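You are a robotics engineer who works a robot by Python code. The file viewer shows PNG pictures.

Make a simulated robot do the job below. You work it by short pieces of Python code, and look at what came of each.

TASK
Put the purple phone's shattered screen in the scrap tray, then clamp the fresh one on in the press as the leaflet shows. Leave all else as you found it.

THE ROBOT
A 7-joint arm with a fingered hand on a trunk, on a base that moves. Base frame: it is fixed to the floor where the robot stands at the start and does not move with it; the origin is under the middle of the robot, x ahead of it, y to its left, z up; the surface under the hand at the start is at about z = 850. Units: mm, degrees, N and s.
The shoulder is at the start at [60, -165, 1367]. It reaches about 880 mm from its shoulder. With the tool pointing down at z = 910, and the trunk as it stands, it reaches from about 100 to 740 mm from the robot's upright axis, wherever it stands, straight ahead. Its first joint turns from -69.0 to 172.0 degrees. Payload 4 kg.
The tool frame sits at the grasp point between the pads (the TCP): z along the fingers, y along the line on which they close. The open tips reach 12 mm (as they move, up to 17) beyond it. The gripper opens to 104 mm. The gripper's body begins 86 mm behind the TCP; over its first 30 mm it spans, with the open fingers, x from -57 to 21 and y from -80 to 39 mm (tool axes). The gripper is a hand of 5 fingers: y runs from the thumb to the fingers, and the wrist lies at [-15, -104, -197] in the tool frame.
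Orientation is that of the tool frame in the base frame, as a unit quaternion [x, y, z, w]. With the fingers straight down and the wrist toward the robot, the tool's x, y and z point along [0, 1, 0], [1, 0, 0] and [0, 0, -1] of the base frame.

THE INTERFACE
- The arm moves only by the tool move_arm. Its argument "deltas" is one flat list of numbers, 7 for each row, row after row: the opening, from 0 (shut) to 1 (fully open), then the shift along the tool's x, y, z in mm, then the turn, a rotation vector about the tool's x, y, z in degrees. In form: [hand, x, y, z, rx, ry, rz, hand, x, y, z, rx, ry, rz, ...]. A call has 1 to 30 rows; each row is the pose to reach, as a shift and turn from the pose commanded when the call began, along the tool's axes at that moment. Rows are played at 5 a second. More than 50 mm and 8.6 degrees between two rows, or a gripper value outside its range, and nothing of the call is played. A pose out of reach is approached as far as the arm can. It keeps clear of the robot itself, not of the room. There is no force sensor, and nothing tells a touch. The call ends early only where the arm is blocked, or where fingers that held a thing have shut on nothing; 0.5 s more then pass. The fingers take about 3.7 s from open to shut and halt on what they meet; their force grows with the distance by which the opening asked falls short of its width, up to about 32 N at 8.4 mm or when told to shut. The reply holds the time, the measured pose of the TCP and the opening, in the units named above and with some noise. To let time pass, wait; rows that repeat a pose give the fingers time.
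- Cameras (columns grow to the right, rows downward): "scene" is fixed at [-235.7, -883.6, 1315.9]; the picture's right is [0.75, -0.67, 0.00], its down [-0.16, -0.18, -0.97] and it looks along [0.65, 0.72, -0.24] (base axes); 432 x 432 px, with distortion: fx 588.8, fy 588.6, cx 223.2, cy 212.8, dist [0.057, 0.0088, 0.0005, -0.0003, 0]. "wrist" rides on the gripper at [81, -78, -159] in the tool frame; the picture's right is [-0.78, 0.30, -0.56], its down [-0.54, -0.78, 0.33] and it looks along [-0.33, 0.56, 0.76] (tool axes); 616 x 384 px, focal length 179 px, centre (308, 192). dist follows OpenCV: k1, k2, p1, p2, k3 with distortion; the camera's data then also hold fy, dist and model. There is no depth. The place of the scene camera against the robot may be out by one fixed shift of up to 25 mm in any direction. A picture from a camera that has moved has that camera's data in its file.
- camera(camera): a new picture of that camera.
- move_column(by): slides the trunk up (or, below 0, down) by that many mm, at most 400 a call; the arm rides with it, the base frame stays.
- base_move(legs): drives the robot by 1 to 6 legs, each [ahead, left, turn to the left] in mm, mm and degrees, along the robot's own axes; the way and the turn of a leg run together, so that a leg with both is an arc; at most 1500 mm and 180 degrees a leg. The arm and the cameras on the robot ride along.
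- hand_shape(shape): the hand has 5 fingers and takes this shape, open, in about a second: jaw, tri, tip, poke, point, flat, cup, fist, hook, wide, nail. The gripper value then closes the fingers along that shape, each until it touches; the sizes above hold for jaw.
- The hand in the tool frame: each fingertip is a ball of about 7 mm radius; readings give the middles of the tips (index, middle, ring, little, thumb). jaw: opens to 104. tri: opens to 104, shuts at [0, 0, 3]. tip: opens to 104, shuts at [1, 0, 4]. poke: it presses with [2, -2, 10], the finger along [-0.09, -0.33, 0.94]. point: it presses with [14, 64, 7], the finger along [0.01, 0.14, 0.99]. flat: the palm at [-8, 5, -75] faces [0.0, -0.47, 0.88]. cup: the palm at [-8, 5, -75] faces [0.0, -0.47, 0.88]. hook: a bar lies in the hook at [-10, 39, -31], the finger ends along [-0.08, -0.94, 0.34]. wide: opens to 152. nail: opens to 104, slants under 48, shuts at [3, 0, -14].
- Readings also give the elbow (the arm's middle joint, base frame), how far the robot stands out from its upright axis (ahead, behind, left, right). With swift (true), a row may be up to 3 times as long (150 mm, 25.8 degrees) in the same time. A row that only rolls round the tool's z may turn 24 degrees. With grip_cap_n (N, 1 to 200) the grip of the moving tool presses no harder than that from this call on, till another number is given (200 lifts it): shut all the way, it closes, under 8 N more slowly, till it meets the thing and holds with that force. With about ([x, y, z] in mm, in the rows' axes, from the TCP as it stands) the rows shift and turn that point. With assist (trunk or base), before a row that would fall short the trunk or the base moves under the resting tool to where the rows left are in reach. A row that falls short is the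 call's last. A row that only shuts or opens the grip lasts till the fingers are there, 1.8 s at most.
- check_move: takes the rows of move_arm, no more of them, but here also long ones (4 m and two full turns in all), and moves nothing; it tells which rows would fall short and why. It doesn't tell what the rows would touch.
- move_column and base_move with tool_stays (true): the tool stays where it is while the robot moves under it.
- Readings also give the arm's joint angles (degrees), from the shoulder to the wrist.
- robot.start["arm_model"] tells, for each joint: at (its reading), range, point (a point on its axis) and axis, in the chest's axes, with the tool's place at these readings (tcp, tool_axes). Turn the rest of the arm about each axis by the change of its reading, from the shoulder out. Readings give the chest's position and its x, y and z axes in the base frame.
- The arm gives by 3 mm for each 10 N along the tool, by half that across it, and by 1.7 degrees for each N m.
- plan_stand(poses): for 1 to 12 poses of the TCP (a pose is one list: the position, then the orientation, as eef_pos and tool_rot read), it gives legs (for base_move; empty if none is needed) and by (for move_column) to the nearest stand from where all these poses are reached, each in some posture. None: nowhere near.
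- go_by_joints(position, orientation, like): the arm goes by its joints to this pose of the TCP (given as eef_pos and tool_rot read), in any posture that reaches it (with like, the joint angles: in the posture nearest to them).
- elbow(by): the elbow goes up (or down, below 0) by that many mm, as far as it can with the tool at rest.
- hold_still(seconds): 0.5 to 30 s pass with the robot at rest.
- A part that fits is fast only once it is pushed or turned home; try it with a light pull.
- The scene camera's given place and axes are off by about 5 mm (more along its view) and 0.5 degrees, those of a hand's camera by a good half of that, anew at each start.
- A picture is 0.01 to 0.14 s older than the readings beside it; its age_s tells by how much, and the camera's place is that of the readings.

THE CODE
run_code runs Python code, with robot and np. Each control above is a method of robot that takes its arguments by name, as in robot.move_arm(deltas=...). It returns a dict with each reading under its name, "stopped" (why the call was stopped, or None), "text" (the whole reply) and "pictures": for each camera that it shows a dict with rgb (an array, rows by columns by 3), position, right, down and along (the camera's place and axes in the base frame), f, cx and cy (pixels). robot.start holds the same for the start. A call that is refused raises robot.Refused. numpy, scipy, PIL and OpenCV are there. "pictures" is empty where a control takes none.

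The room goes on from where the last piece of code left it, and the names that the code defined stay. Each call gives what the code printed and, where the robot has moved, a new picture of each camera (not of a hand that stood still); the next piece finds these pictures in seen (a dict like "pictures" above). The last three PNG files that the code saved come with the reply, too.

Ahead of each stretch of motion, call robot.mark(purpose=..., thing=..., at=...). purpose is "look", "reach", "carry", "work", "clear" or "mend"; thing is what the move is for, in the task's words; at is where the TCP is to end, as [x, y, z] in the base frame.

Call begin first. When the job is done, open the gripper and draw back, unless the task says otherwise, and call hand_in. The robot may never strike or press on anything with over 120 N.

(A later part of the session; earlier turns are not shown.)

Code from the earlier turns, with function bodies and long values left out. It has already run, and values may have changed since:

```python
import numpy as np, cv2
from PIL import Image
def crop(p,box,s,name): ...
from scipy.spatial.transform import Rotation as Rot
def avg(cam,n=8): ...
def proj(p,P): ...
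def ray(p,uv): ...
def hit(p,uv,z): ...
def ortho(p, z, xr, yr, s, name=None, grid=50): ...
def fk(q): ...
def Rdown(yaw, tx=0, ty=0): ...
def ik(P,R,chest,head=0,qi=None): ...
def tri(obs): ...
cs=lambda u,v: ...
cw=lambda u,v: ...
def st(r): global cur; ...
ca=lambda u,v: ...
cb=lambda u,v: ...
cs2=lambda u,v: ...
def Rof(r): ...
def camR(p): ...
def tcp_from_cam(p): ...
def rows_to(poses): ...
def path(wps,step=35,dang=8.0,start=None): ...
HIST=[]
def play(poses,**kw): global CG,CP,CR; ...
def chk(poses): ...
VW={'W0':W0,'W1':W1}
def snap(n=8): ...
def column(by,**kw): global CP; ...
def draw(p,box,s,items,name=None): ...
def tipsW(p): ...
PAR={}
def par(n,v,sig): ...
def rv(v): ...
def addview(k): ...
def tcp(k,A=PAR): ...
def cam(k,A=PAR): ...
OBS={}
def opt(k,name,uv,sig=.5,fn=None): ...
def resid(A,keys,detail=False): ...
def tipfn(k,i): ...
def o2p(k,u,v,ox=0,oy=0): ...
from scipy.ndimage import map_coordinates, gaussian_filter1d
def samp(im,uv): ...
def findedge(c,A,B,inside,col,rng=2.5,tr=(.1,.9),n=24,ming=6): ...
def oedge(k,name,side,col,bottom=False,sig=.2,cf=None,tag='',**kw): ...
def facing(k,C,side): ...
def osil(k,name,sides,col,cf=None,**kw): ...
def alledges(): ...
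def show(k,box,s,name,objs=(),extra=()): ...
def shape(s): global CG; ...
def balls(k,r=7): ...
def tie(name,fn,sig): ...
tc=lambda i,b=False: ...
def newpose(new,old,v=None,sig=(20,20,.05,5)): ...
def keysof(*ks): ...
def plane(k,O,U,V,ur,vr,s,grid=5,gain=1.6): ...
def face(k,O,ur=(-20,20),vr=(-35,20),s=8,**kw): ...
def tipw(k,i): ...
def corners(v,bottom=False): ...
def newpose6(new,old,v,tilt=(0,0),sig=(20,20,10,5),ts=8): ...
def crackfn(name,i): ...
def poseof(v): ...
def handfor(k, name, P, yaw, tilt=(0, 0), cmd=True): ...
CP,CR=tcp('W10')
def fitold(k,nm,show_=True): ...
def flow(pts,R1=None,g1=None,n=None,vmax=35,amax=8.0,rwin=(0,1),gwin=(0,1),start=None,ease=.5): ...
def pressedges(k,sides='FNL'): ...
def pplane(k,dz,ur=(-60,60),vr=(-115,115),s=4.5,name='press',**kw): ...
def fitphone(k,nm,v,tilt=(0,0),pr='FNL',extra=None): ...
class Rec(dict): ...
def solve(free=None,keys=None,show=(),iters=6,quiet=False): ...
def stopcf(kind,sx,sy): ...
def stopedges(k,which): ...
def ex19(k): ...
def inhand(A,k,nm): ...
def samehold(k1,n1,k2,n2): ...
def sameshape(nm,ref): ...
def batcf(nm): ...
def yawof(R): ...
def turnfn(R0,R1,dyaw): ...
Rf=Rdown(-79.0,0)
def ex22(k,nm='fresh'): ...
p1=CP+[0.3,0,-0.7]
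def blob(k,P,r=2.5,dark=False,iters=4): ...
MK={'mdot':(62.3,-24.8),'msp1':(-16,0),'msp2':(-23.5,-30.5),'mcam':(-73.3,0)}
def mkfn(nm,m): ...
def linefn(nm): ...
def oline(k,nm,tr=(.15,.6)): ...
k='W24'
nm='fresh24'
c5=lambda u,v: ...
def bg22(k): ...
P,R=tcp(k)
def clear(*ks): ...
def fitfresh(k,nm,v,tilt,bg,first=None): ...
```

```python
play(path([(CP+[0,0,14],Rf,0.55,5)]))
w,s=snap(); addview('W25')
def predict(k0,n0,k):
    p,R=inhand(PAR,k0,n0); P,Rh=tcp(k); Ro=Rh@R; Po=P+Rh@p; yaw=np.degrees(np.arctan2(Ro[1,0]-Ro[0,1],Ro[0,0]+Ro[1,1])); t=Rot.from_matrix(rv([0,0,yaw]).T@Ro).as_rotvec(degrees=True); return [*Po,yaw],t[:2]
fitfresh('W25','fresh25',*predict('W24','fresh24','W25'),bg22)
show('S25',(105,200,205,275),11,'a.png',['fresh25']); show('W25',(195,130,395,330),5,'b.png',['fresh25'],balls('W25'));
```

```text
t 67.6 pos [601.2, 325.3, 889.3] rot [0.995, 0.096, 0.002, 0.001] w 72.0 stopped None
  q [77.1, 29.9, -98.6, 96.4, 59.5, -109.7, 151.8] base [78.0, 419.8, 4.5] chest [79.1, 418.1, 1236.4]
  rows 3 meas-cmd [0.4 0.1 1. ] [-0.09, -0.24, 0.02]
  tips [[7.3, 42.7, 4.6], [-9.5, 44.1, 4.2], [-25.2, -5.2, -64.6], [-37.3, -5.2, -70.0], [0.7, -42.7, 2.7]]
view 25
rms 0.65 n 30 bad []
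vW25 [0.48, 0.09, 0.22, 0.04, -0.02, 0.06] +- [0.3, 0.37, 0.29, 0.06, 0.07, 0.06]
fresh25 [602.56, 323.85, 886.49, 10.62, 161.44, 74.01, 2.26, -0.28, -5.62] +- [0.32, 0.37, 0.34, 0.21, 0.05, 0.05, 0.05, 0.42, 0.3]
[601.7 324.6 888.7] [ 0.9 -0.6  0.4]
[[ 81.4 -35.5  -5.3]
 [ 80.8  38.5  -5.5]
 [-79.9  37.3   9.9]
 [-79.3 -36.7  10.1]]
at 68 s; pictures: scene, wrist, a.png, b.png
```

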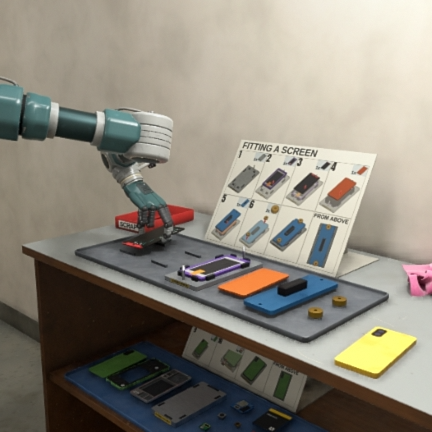

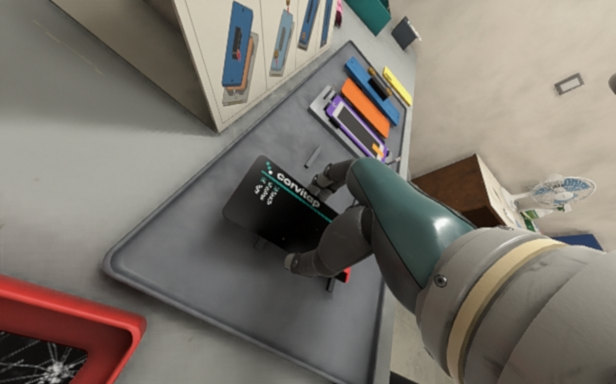

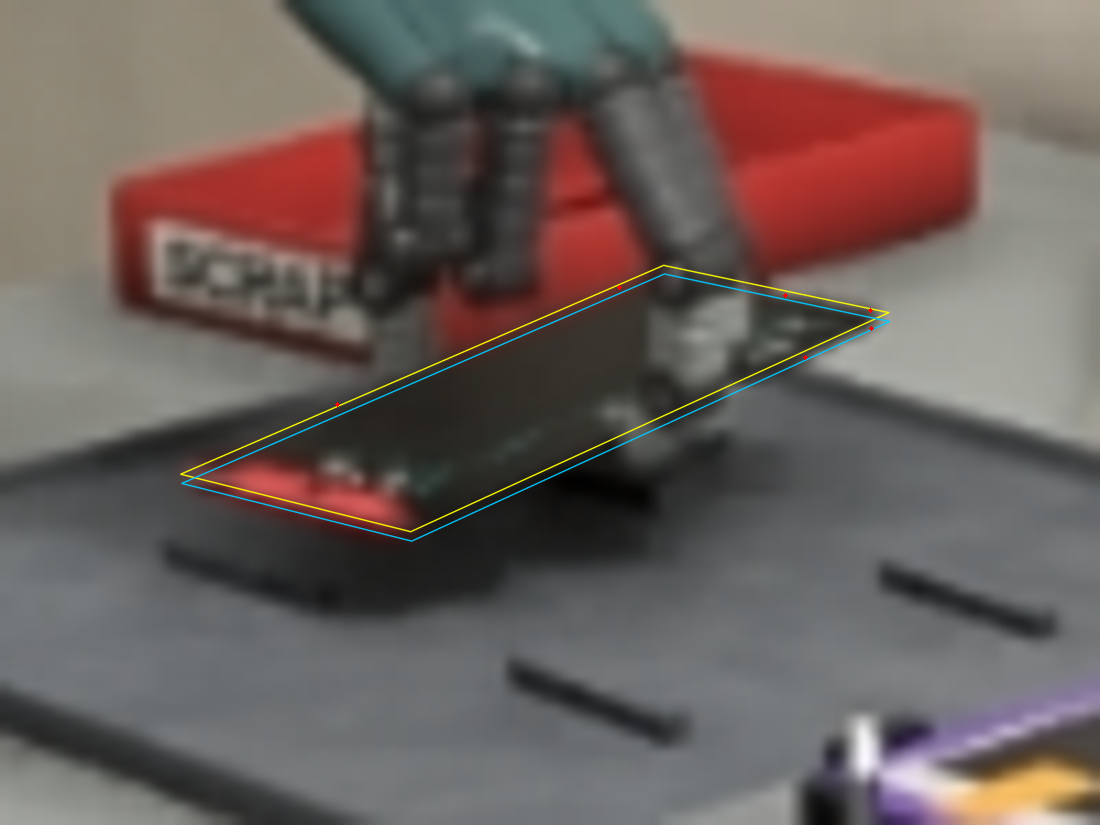

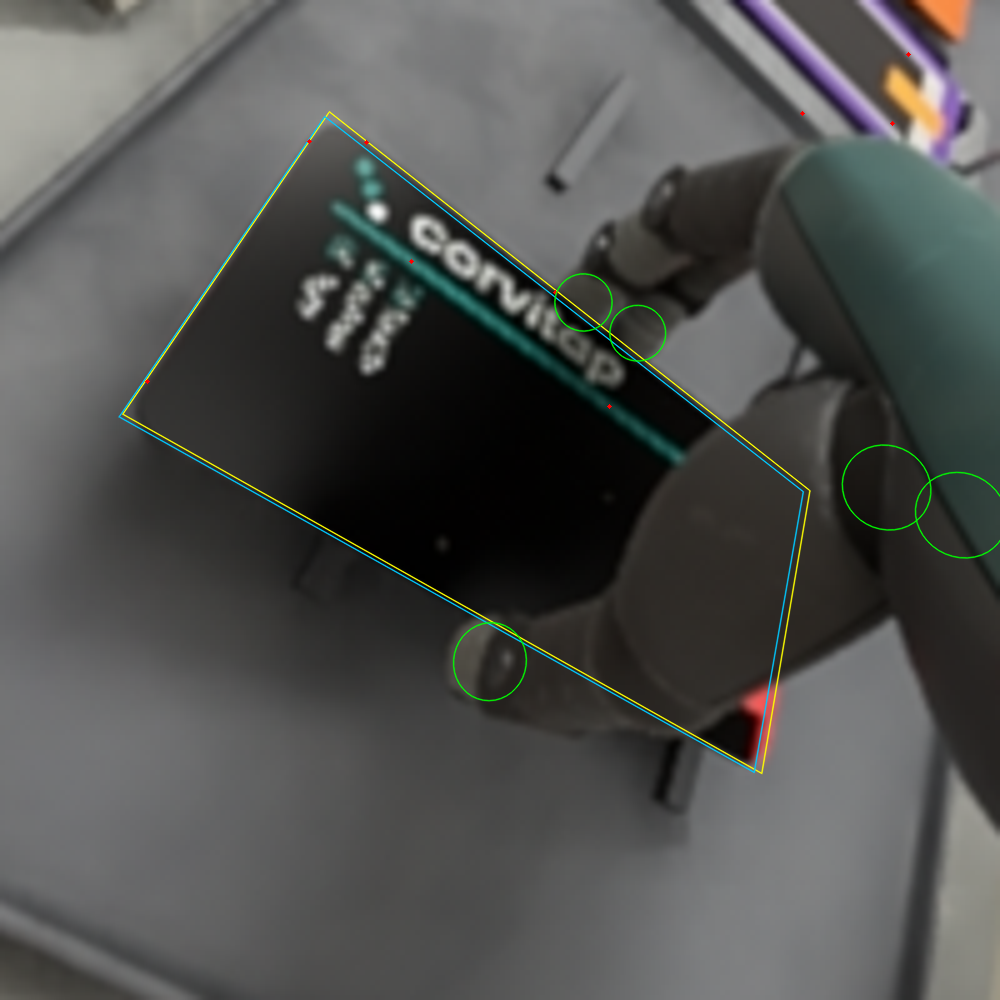

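```python
h=handfor('W25','fresh25',(593.2,72.8,885.5),184.45); print(h[0],yawof(h[1]),h[1]@[0,0,1])
pp=flow([(599,305,912),(595,215,916),(593,120,916),(593,76,908),h[0]],turnfn(CR,h[1],yawof(h[1])-yawof(CR)),amax=8.45,ease=.1,rwin=(0,.86))
print(len(pp)); chk(pp)
pI,RI=inhand(PAR,'W25','fresh25')
def studgap(pp,pI,RI,L,W,t):
    out=[]
    for P,R,g in pp:
        Po,Ro=P+R@pI,R@RI; d=[]
        for s_ in('stipN','stipF'):
            for dz in range(0,34,3):
                l=Ro.T@(PAR[s_]-[0,0,dz]-Po); l[2]+=t/2; d.append(np.linalg.norm(np.maximum(np.abs(l)-[L/2,W/2,t/2],0)))
        out.append(round(min(d),1))
    return out
print(studgap(pp,pI,RI,161.4,74,2.3))
```

```text
[592.9  72.5 887.4] 94.81574104262174 [ 0.1  0.  -1. ]
27
every row is in reach
fingertips at the last pose, as now bent (base frame): [[581.0, 115.0, 883.0], [598.0, 117.0, 885.0], [611.0, 69.0, 955.0], [623.0, 70.0, 961.0], [595.0, 31.0, 885.0]]
[np.float64(199.8), np.float64(189.6), np.float64(180.3), np.float64(172.1), np.float64(164.9), np.float64(158.7), np.float64(146.7), np.float64(130.0), np.float64(113.8), np.float64(98.6), np.float64(85.0), np.float64(73.6), np.float64(64.2), np.float64(56.8), np.float64(50.8), np.float64(44.5), np.float64(38.6), np.float64(33.6), np.float64(29.5), np.float64(26.2), np.float64(22.1), np.float64(19.9), np.float64(19.6), np.float64(18.1), np.float64(16.5), np.float64(16.0), np.float64(15.9)]
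at 68 s; pictures: scene, wrist
```

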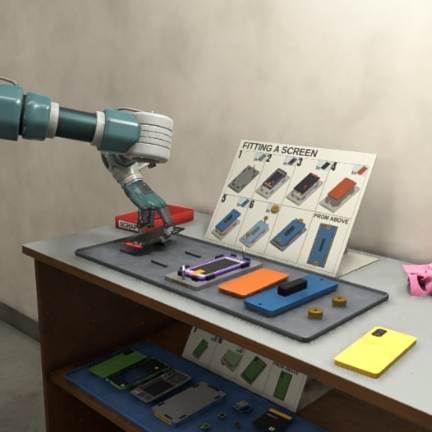

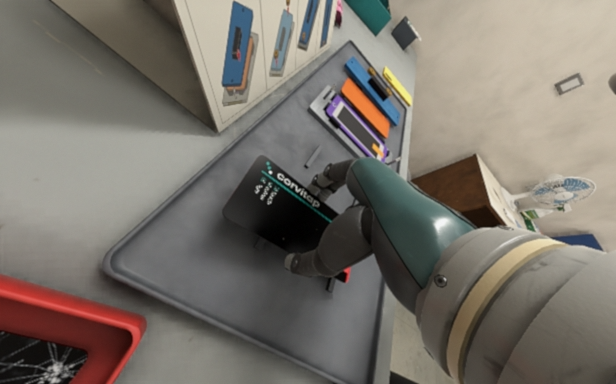

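```python
pp=flow([(599,305,912),(595,215,916),(593,120,916),(593,76,908),h[0]+[0,0,2]],turnfn(CR,h[1],yawof(h[1])-yawof(CR)),amax=8.45,ease=.2,rwin=(0,.88)); print(len(pp))
robot.mark(purpose='carry',thing="fresh screen",at=[593,72.5,876])
play(pp)
w,s=snap(); addview('W26')
def bg19(k):
    pressedges(k,'NR'); stopedges(k,[('s',-1,-1,'R'),('s',1,-1,'R'),('e',-1,1,'N'),('e',-1,-1,'N')]); osil(k,'pad','FNL','orange',sig=.3)
    oedge(k,'press','F','bright',tr=(.6,.93)); oedge(k,'press','L','bright',tr=(.03,.12),n=8,sig=.3)
def fitfresh2(k,nm,v,tilt,bg):
    sk='S'+k[1:]; clear(k,sk); newpose6(nm,'fresh',v,tilt)
    for it in range(3):
        bg(k)
        for m in('mdot','msp1','msp3'): opt(k,nm+m,blob(k,mkfn(nm,m)(PAR),2.5 if m=='mdot' else 3),.25,mkfn(nm,m))
        oline(k,nm); osil(k,nm,'F','dark',sig=.3,tr=(.33,.67)); osil(k,nm,'R','dark',tr=(.06,.4),rng=1.8); osil(k,nm,'L','dark',tr=(.52,.95),rng=1.8); osil(k,nm,'N','red',tr=(.08,.35),sig=.4)
        osil(sk,nm,'R','dark',rng=2,sig=.25); oedge(sk,nm,'L','bright',rng=1.2,sig=.4,ming=2); oedge(sk,nm,'F','bright',rng=1.2,sig=.4,ming=2); osil(sk,nm,'N','red',rng=2,sig=.5)
        solve(['v'+k,nm],keysof(k,sk),show='all' if it==2 else ())
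    P,R=tcp(k); print(P,P-VW[k]['CP']); print((corners(PAR[nm])-P)@R)
fitfresh2('W26','fresh26',*predict('W25','fresh25','W26'),bg19)
show('S26',(150,215,280,305),9,'a.png',['fresh26']); show('W26',(170,120,410,340),4.5,'b.png',['fresh26']);
for m in('mdot','msp1','msp3'): print(m,OBS[('W25','fresh25'+m)][3].round(2).tolist(),OBS[('W26','fresh26'+m)][3].round(2).tolist())
```

```text
29
t 73.8 pos [592.1, 72.9, 889.9] rot [-0.037, 0.998, -0.001, 0.048] w 72.0 stopped None
  q [86.6, 71.2, -111.9, 74.5, 136.8, -64.7, -107.1] base [78.0, 419.8, 4.5] chest [78.6, 416.6, 1236.3]
  rows 29 meas-cmd [-0.8  0.4  0.5] [-0.01, 0.13, -0.59]
  tips [[8.4, 43.1, 4.1], [-8.7, 43.7, 4.0], [-25.2, -5.2, -64.6], [-37.3, -5.2, -70.0], [0.4, -42.0, 3.2]]
view 26
no edge ('W26', 'fresh26N')
no edge ('S26', 'fresh26F')
no edge ('W26', 'fresh26N')
no edge ('W26', 'fresh26N')
rms 0.6 n 44 bad []
vW26 [0.39, -0.21, 1.01, 0.01, -0.0, -0.03] +- [0.09, 0.1, 0.17, 0.07, 0.07, 0.04]
fresh26 [592.47, 72.9, 888.0, -175.62, 161.44, 74.0, 2.26, 0.18, 0.93] +- [0.18, 0.22, 0.32, 0.18, 0.05, 0.05, 0.05, 0.34, 0.26]
[592.9  72.1 890.5] [ 0.  -0.4  1.1]
[[ 81.1 -36.3  -4. ]
 [ 81.2  37.7  -4.2]
 [-79.7  38.    8.8]
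 [-79.9 -36.    9. ]]
mdot [269.97, 171.89] [269.13, 172.41]
msp1 [316.19, 229.01] [316.11, 229.02]
msp3 [283.01, 238.3] [282.97, 238.89]
at 74 s; pictures: scene, wrist, a.png, b.png
```

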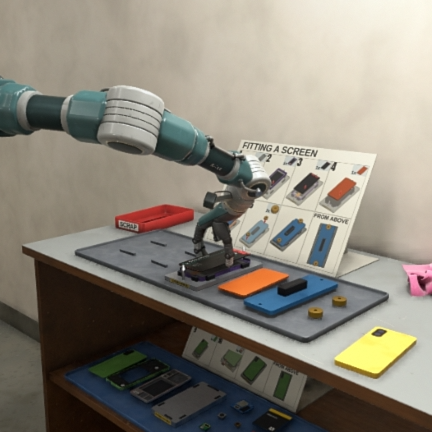

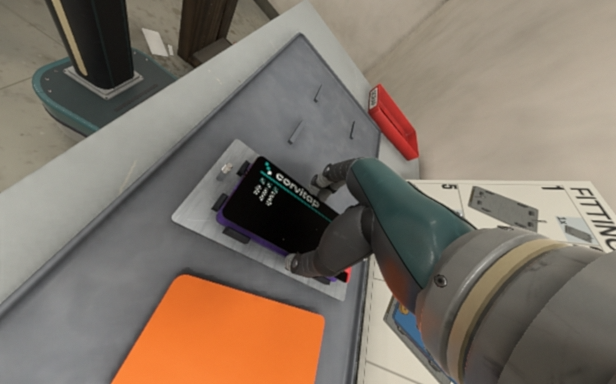

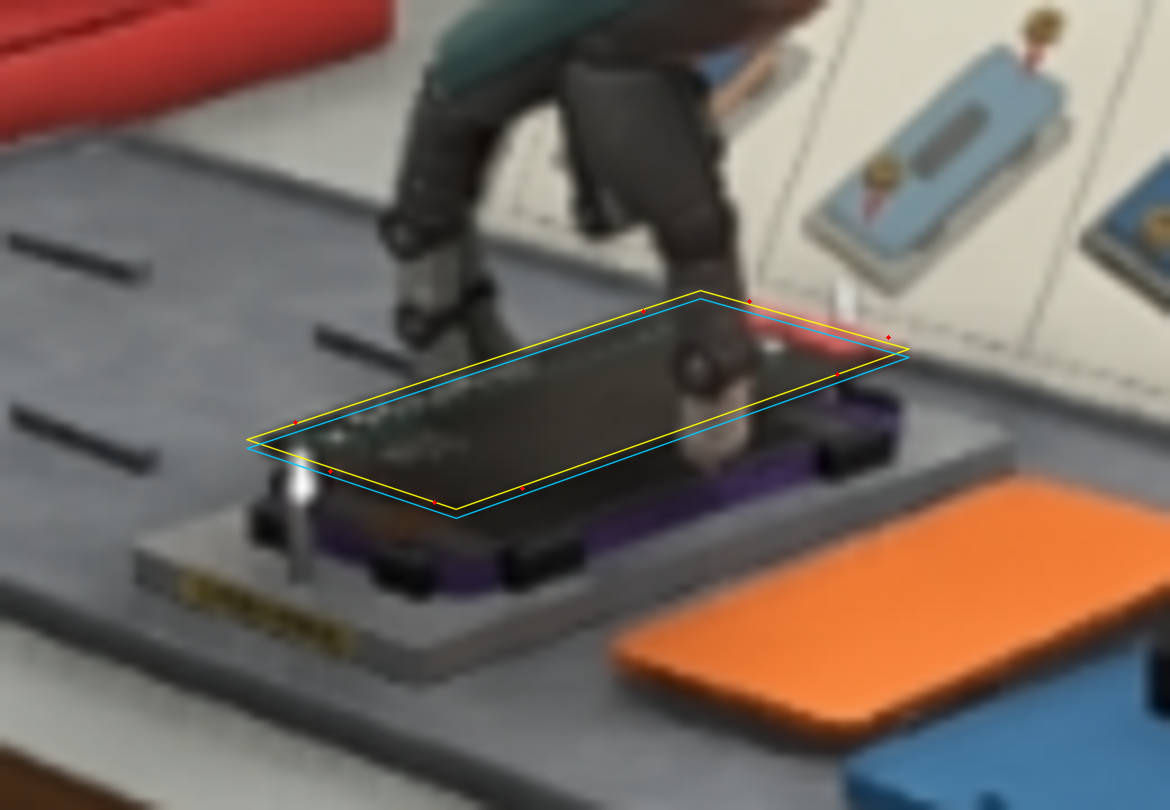

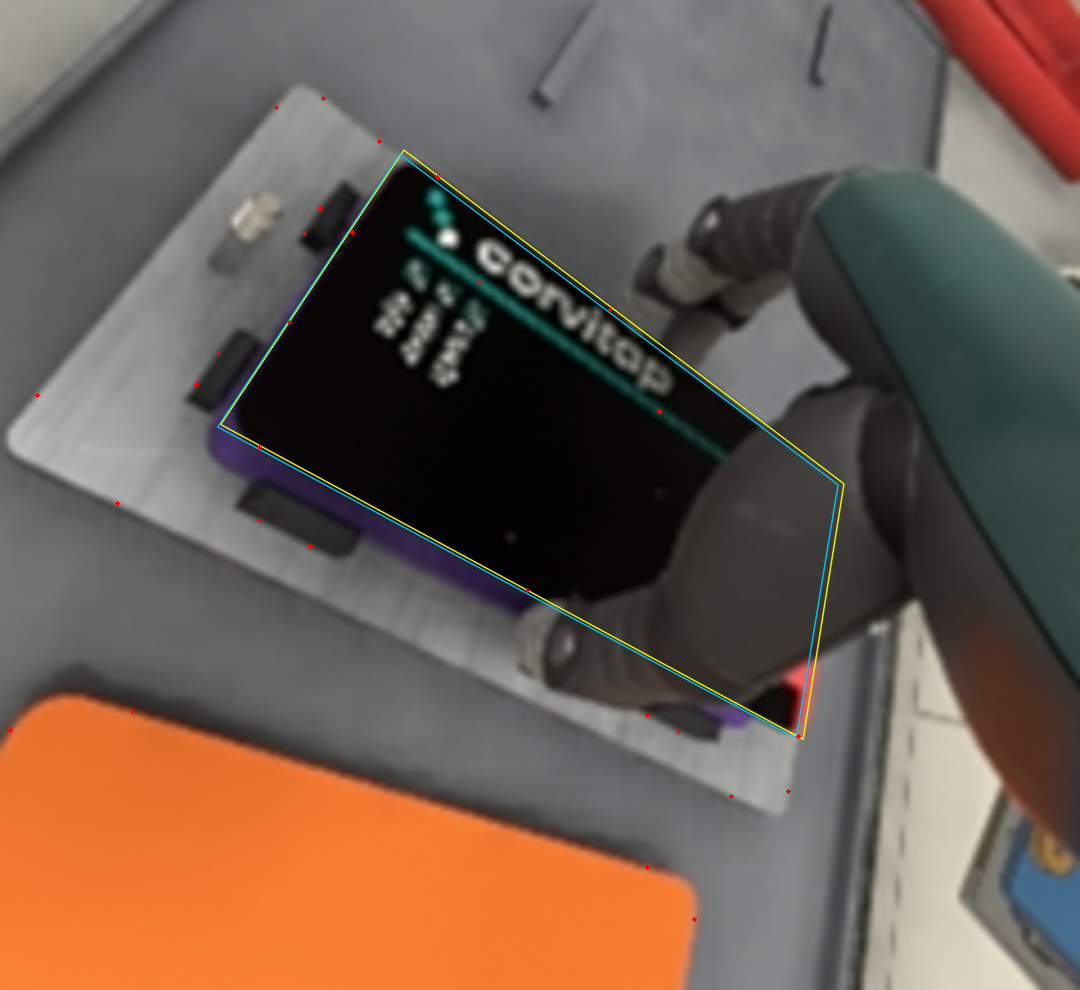

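```python
h=handfor('W26','fresh26',(593.2,72.75,873.5),184.45); print(h[0])
play(path([(h[0]+[0,0,9],h[1],None,4),(h[0],h[1],None,2.3)]))
w,s=snap(); addview('W27')
def fitfresh3(k,nm,v,tilt,bg):
    sk='S'+k[1:]; clear(k,sk); newpose6(nm,'fresh',v,tilt)
    for it in range(3):
        bg(k)
        for m in('mdot','msp1','msp3'): opt(k,nm+m,blob(k,mkfn(nm,m)(PAR),2.5 if m=='mdot' else 3),.25,mkfn(nm,m))
        oline(k,nm); osil(k,nm,'F','dark',sig=.3,tr=(.36,.64),rng=1.8); osil(k,nm,'L','dark',tr=(.52,.72),rng=1.8,sig=.4)
        osil(sk,nm,'R','dark',rng=2,sig=.3,tr=(.28,.72)); oedge(sk,nm,'L','bright',rng=1.2,sig=.5,ming=2,tr=(.28,.72)); opt(sk,nm+'mdot',blob(sk,mkfn(nm,'mdot')(PAR),1.5),.4,mkfn(nm,'mdot'))
        solve(['v'+k,nm],keysof(k,sk),show='all' if it==2 else ())
    P,R=tcp(k); print(P,P-VW[k]['CP']); print((corners(PAR[nm])-P)@R)
fitfresh3('W27','fresh27',*predict('W26','fresh26','W27'),bg19)
show('S27',(150,215,280,305),9,'a.png'); show('W27',(170,120,410,340),4.5,'b.png');
```

```text
[593.7  72.4 874.9]
t 75.2 pos [592.2, 72.5, 877.4] rot [-0.041, 0.998, 0.001, 0.041] w 71.8 stopped None
  q [84.3, 69.6, -111.6, 72.1, 138.0, -64.8, -108.8] base [78.0, 419.8, 4.5] chest [78.3, 416.7, 1236.4]
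  rows 6 meas-cmd [-1.5  0.1  2.5] [0.06, -0.0, -0.19]
  tips [[8.4, 43.1, 4.1], [-8.7, 43.7, 4.0], [-25.2, -5.2, -64.6], [-37.3, -5.2, -70.0], [0.4, -42.0, 3.2]]
view 27
rms 0.45 n 40 bad []
vW27 [0.42, 0.24, 0.22, 0.01, 0.03, -0.01] +- [0.08, 0.09, 0.17, 0.07, 0.07, 0.04]
fresh27 [592.92, 73.18, 874.49, -175.15, 161.44, 74.01, 2.26, -0.37, -0.13] +- [0.18, 0.27, 0.4, 0.32, 0.05, 0.05, 0.05, 0.54, 0.46]
[593.5  72.6 877.1] [-0.2  0.2  2.2]
[[ 81.1 -36.5  -4.1]
 [ 81.2  37.5  -4.7]
 [-79.6  37.8   9.2]
 [-79.7 -36.2   9.8]]
at 75 s; pictures: scene, wrist, a.png, b.png
```

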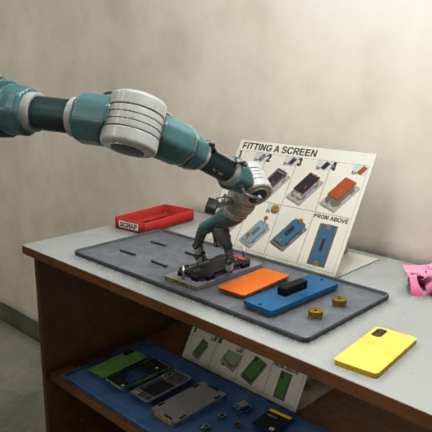

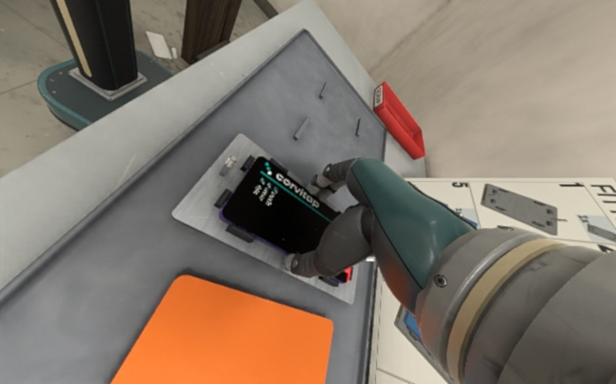

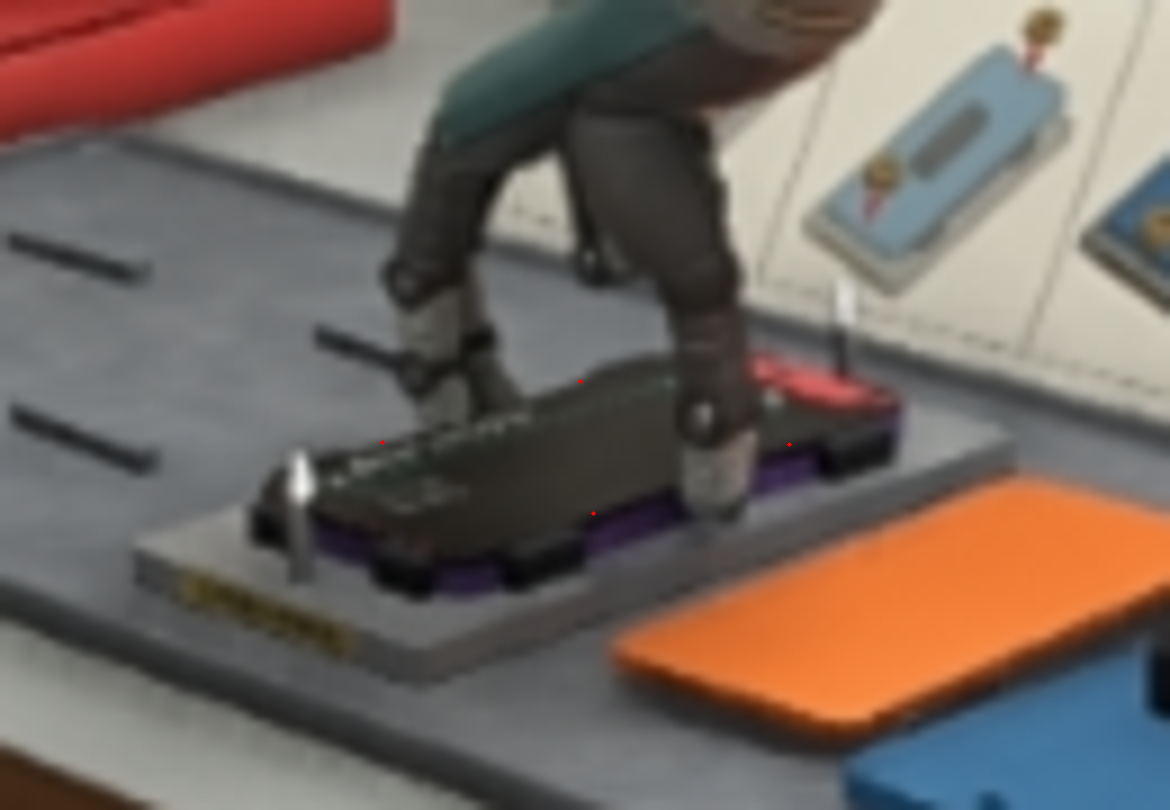

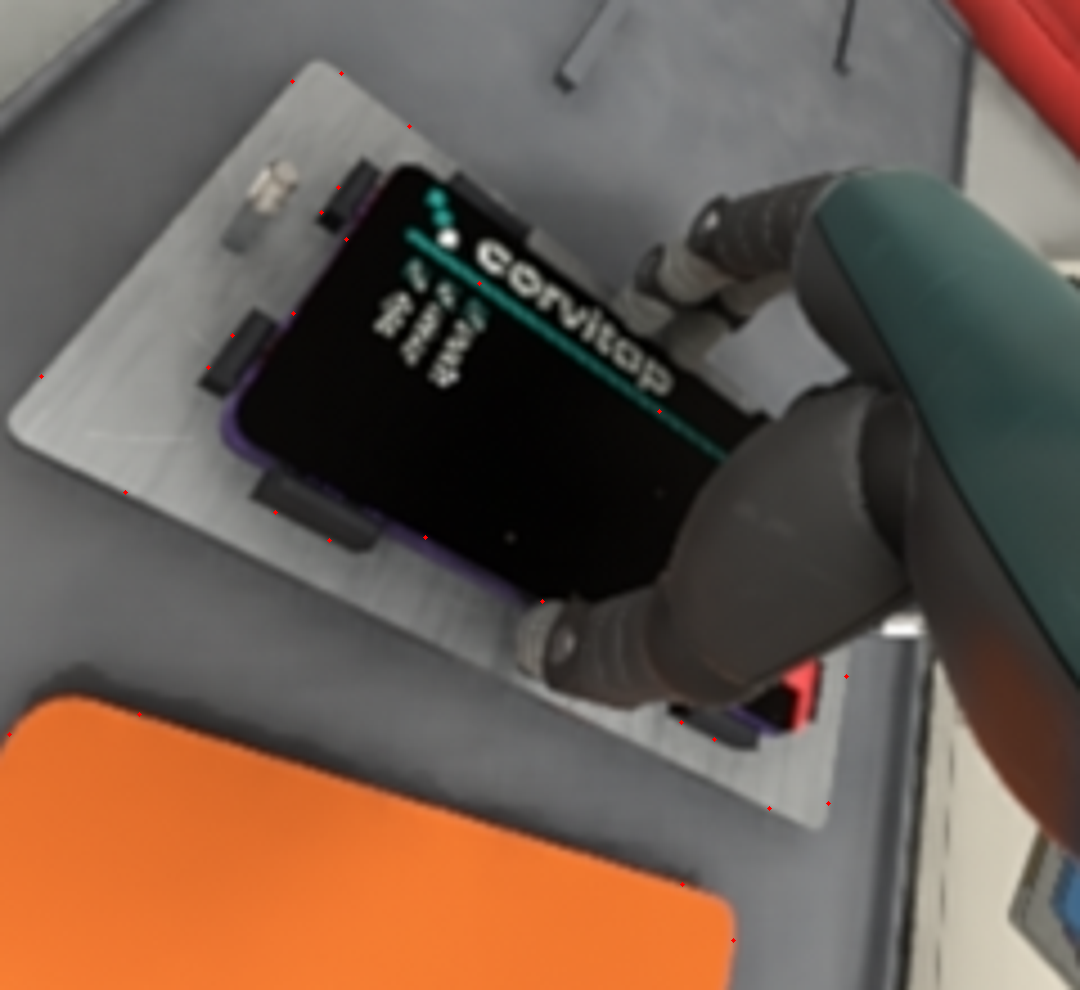

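```python
p1=CP+[0.1,-0.2,-0.4]
robot.mark(purpose='clear',thing="fresh screen",at=[593,72,915])
play([(p1,CR,0.55),(p1,CR,0.72),(p1,CR,0.81)]+flow([p1+[0,0,20],(594,70,917)],Rdown(94.6,0),g1=0.88,start=(p1,CR,.81),vmax=16,rwin=(.3,1)))
w,s=snap(); addview('W28')
def fitfresh4(k,nm,v,tilt,bg,marks=('mdot','msp1','msp3')):
    sk='S'+k[1:]; clear(k,sk); newpose6(nm,'fresh',v,tilt)
    for it in range(3):
        bg(k)
        for m in marks: opt(k,nm+m,blob(k,mkfn(nm,m)(PAR),2.5),.25,mkfn(nm,m))
        oline(k,nm); osil(k,nm,'F','dark',sig=.3,tr=(.36,.64),rng=1.8); osil(k,nm,'R','dark',tr=(.28,.65),rng=1.8,sig=.25)
        osil(sk,nm,'R','dark',rng=2,sig=.25,tr=(.28,.72)); oedge(sk,nm,'L','bright',rng=1.2,sig=.5,ming=2,tr=(.28,.72)); opt(sk,nm+'mdot',blob(sk,mkfn(nm,'mdot')(PAR),1.5),.4,mkfn(nm,'mdot'))
        solve(['v'+k,nm],keysof(k,sk),show='all' if it==2 else ())
    print(corners(PAR[nm]))
fitfresh4('W28','fresh28',[593,73,873.3,184.5],(0,0),bg19)
show('S28',(150,215,280,305),9,'a.png'); show('W28',(150,130,390,350),4.5,'b.png');
Image.fromarray(np.hstack([pplane('W28',10,grid=10,gain=1.5,s=4),pplane('W21',8,grid=10,gain=1.5,s=4),pplane('S28',10,grid=10,gain=1.5,s=4)])).save('c.png')
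```

```text
t 77.6 pos [593.9, 70.2, 918.3] rot [-0.039, 0.999, -0.001, -0.001] w 92.1 stopped None
  q [88.6, 69.2, -110.1, 71.0, 135.3, -73.2, -101.7] base [78.0, 419.8, 4.5] chest [78.7, 416.8, 1236.3]
  rows 7 meas-cmd [-0.1  0.2  1.3] [-0.12, 0.11, -0.13]
  tips [[8.7, 53.5, 4.1], [-8.3, 51.8, 4.4], [-24.7, -7.6, -56.5], [-36.0, -7.4, -62.5], [-0.3, -53.6, 3.0]]
view 28
no edge ('W28', 'stops1-1Rb')
no edge ('W28', 'stops1-1Rb')
no edge ('W28', 'stops1-1Rb')
rms 0.45 n 40 bad []
vW28 [0.59, 0.28, -0.13, 0.02, 0.01, -0.0] +- [0.12, 0.12, 0.2, 0.07, 0.07, 0.04]
fresh28 [593.32, 72.35, 872.88, 184.39, 161.44, 74.0, 2.26, 0.17, 0.04] +- [0.19, 0.28, 0.48, 0.33, 0.05, 0.05, 0.05, 0.57, 0.54]
[[515.7  29.3 872.9]
 [510.  103.1 872.7]
 [671.  115.4 872.8]
 [676.6  41.6 873.1]]
at 78 s; pictures: scene, wrist, a.png, b.png, c.png
```

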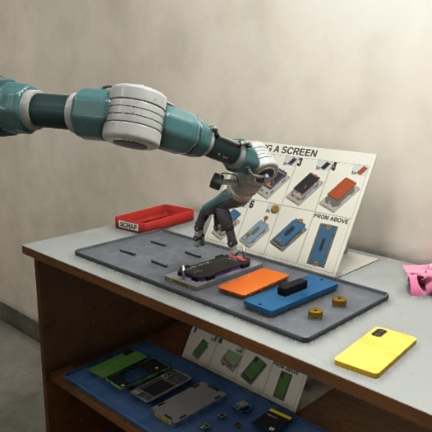

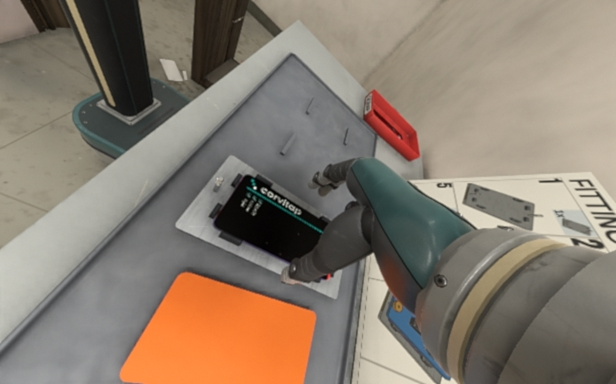

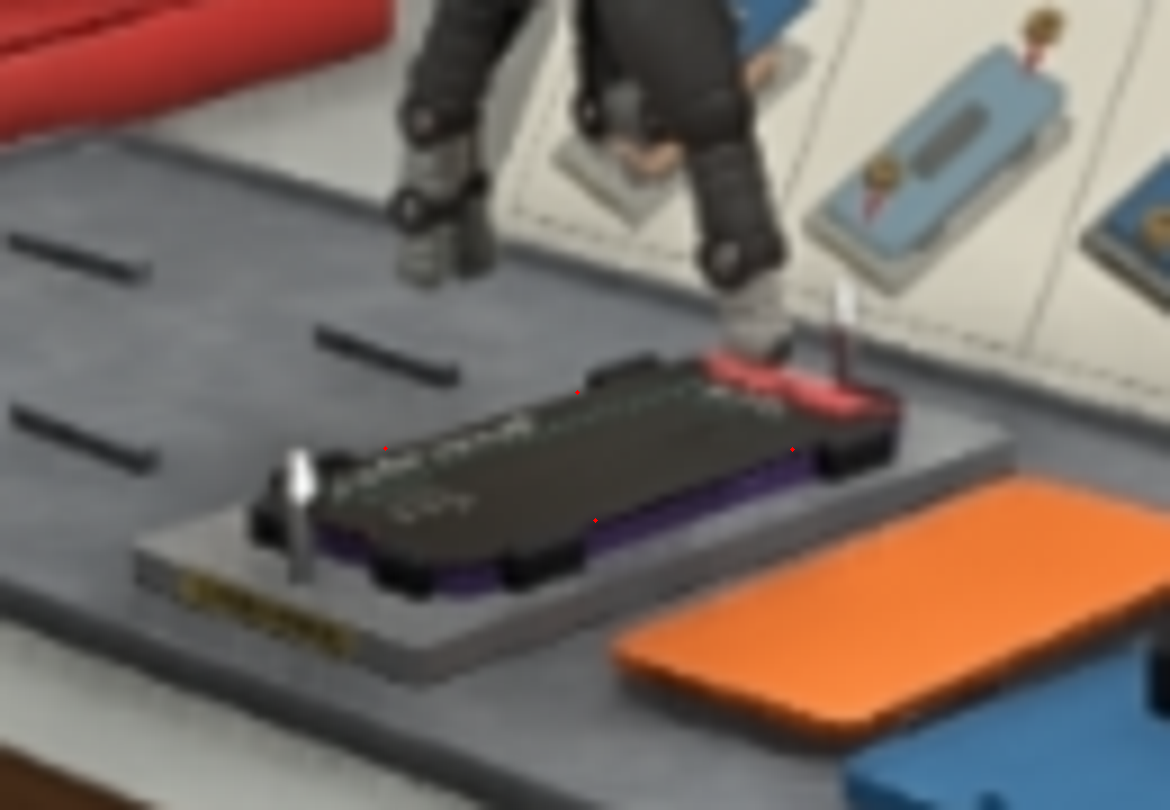

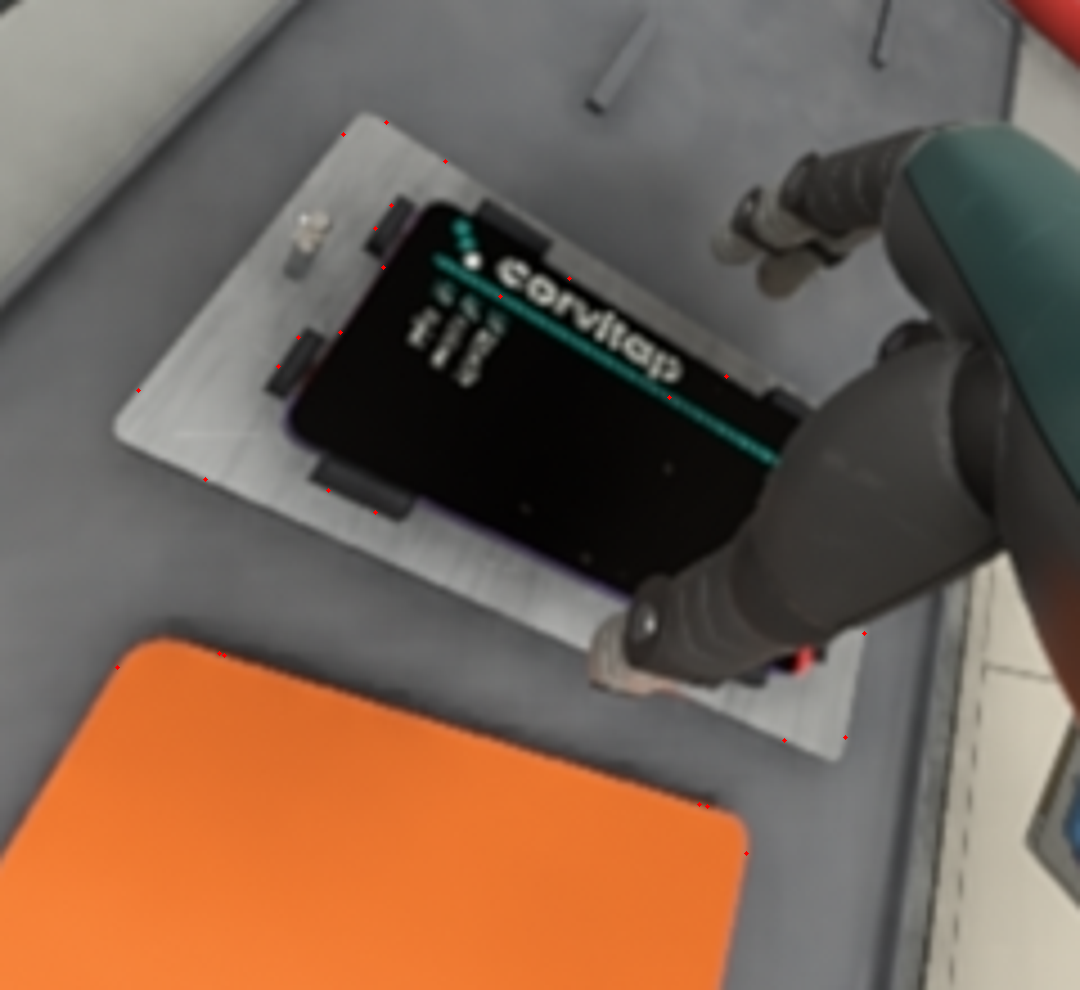

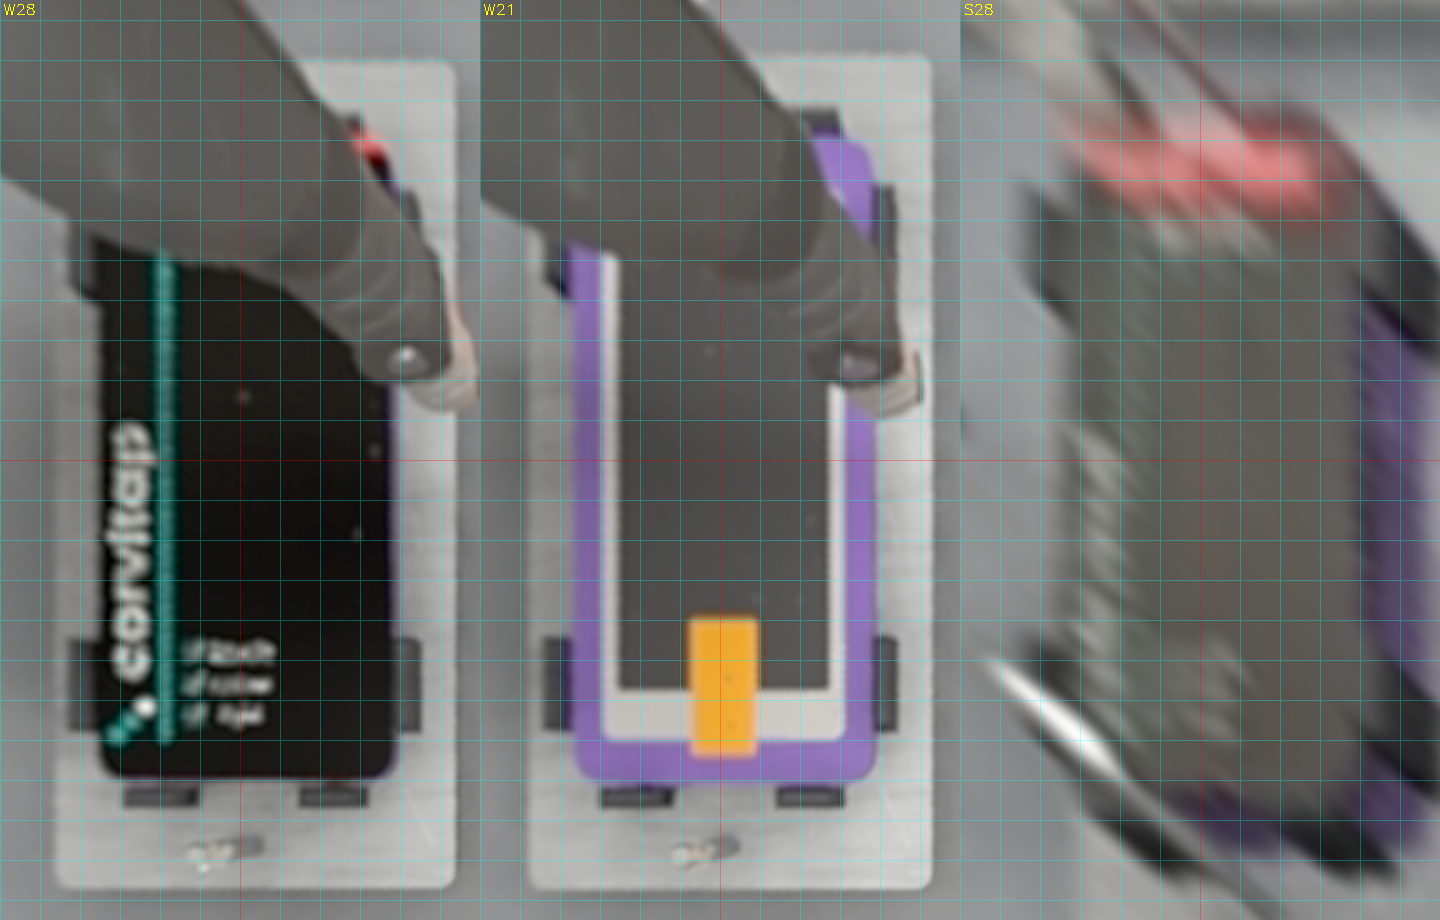

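```python
def drive(leg,**kw):
    global CP,CR
    b0=np.array(cur['robot x, y, heading']); r=st(robot.base_move(legs=[leg],**kw)); b1=np.array(r['robot x, y, heading'])
    if not kw.get('tool_stays'):
        D=rv([0,0,b1[2]-b0[2]]); CP=np.r_[b1[:2],0]+D@(CP-np.r_[b0[:2],0]); CR=D@CR
    print('  meas-cmd',np.array(r['eef_pos'])-CP,np.round(Rot.from_matrix(Rof(r)@CR.T).as_rotvec(degrees=True),2).tolist()); HIST.append((CP.copy(),CR.copy(),r)); return r
robot.mark(purpose='reach',thing="orange pad of the press",at=[604,-42,867])
drive([1,-113,0])
w,s=snap(); addview('W29')
def bg29(k):
    oedge(k,'press','N','bright'); oedge(k,'press','R','bright',tr=(.6,.95),rng=1.5); osil(k,'plate','FNL','blue',sig=.3)
k='W29'
for it in range(2):
    bg29(k); osil(k,'pad','NR','orange',sig=.3); osil(k,'pad','L','orange',sig=.3,tr=(.08,.65)); osil(k,'pad','F','orange',sig=.3,tr=(.65,.9))
    solve(['v'+k],keysof(k),show='all' if it else ())
solve(show=['wm','vW29','press','pad','plate','holeN','holeF','stipN','stipF']); print(tcp(k)[0],tcp(k)[0]-CP)
show('S29',(180,215,340,325),7,'a.png',['pad','plate']); show('W29',(60,120,410,384),3.3,'b.png',['pad','plate','press']);
```

```text
t 79.5 pos [603.7, -42.3, 917.1] rot [-0.039, 0.999, -0.001, -0.001] w 92.1 stopped None
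  q [88.6, 69.2, -110.1, 71.0, 135.4, -73.2, -101.8] base [86.2, 308.1, 4.7] chest [88.9, 304.0, 1239.0]
  meas-cmd [ 0.3 -2.4  0.1] [-0.12, 0.11, -0.33]
view 29
no edge ('W29', 'padF')
no edge ('W29', 'padF')
rms 0.78 n 16 bad []
vW29 [0.35, -0.02, 0.34, 0.04, 0.02, -0.0] +- [0.13, 0.17, 0.24, 0.07, 0.07, 0.04]
rms 0.58 n 1028 bad [(('S0', 'oldNb'), [-4.7, -0.6]), (('S16', 'phone17Nb'), [2.4, 3.0]), (('W19', 'phone19Rb'), [3.1, -1.3])]
wm [1.82, -2.17, -0.33, -0.3, -0.25, 0.36] +- [0.28, 0.34, 0.48, 0.06, 0.07, 0.05]
vW29 [0.18, 0.07, 0.23, 0.02, 0.01, 0.0] +- [0.22, 0.25, 0.32, 0.08, 0.08, 0.06]
press [592.69, 72.85, 863.1, 4.44, 215.66, 103.83, 10.0] +- [0.18, 0.18, 0.34, 0.05, 0.25, 0.16, 2.0]
pad [603.83, -42.32, 864.51, 7.47, 160.31, 74.41, 3.13] +- [0.27, 0.25, 0.39, 0.07, 0.25, 0.27, 0.5]
plate [611.65, -143.62, 868.56, 2.45, 213.94, 75.45, 8.02] +- [0.41, 0.33, 0.51, 0.11, 0.58, 0.45, 0.53]
holeN [514.86, -147.9, 868.54] +- [0.56, 0.58, 0.53]
holeF [708.68, -139.7, 868.56] +- [1.23, 0.9, 0.54]
stipN [495.81, 65.49, 895.36] +- [0.31, 0.34, 0.78]
stipF [689.65, 80.54, 895.38] +- [0.76, 0.53, 0.78]
[604.2 -42.6 917.1] [ 0.8 -2.7  0.1]
at 80 s; pictures: scene, wrist, a.png, b.png
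```

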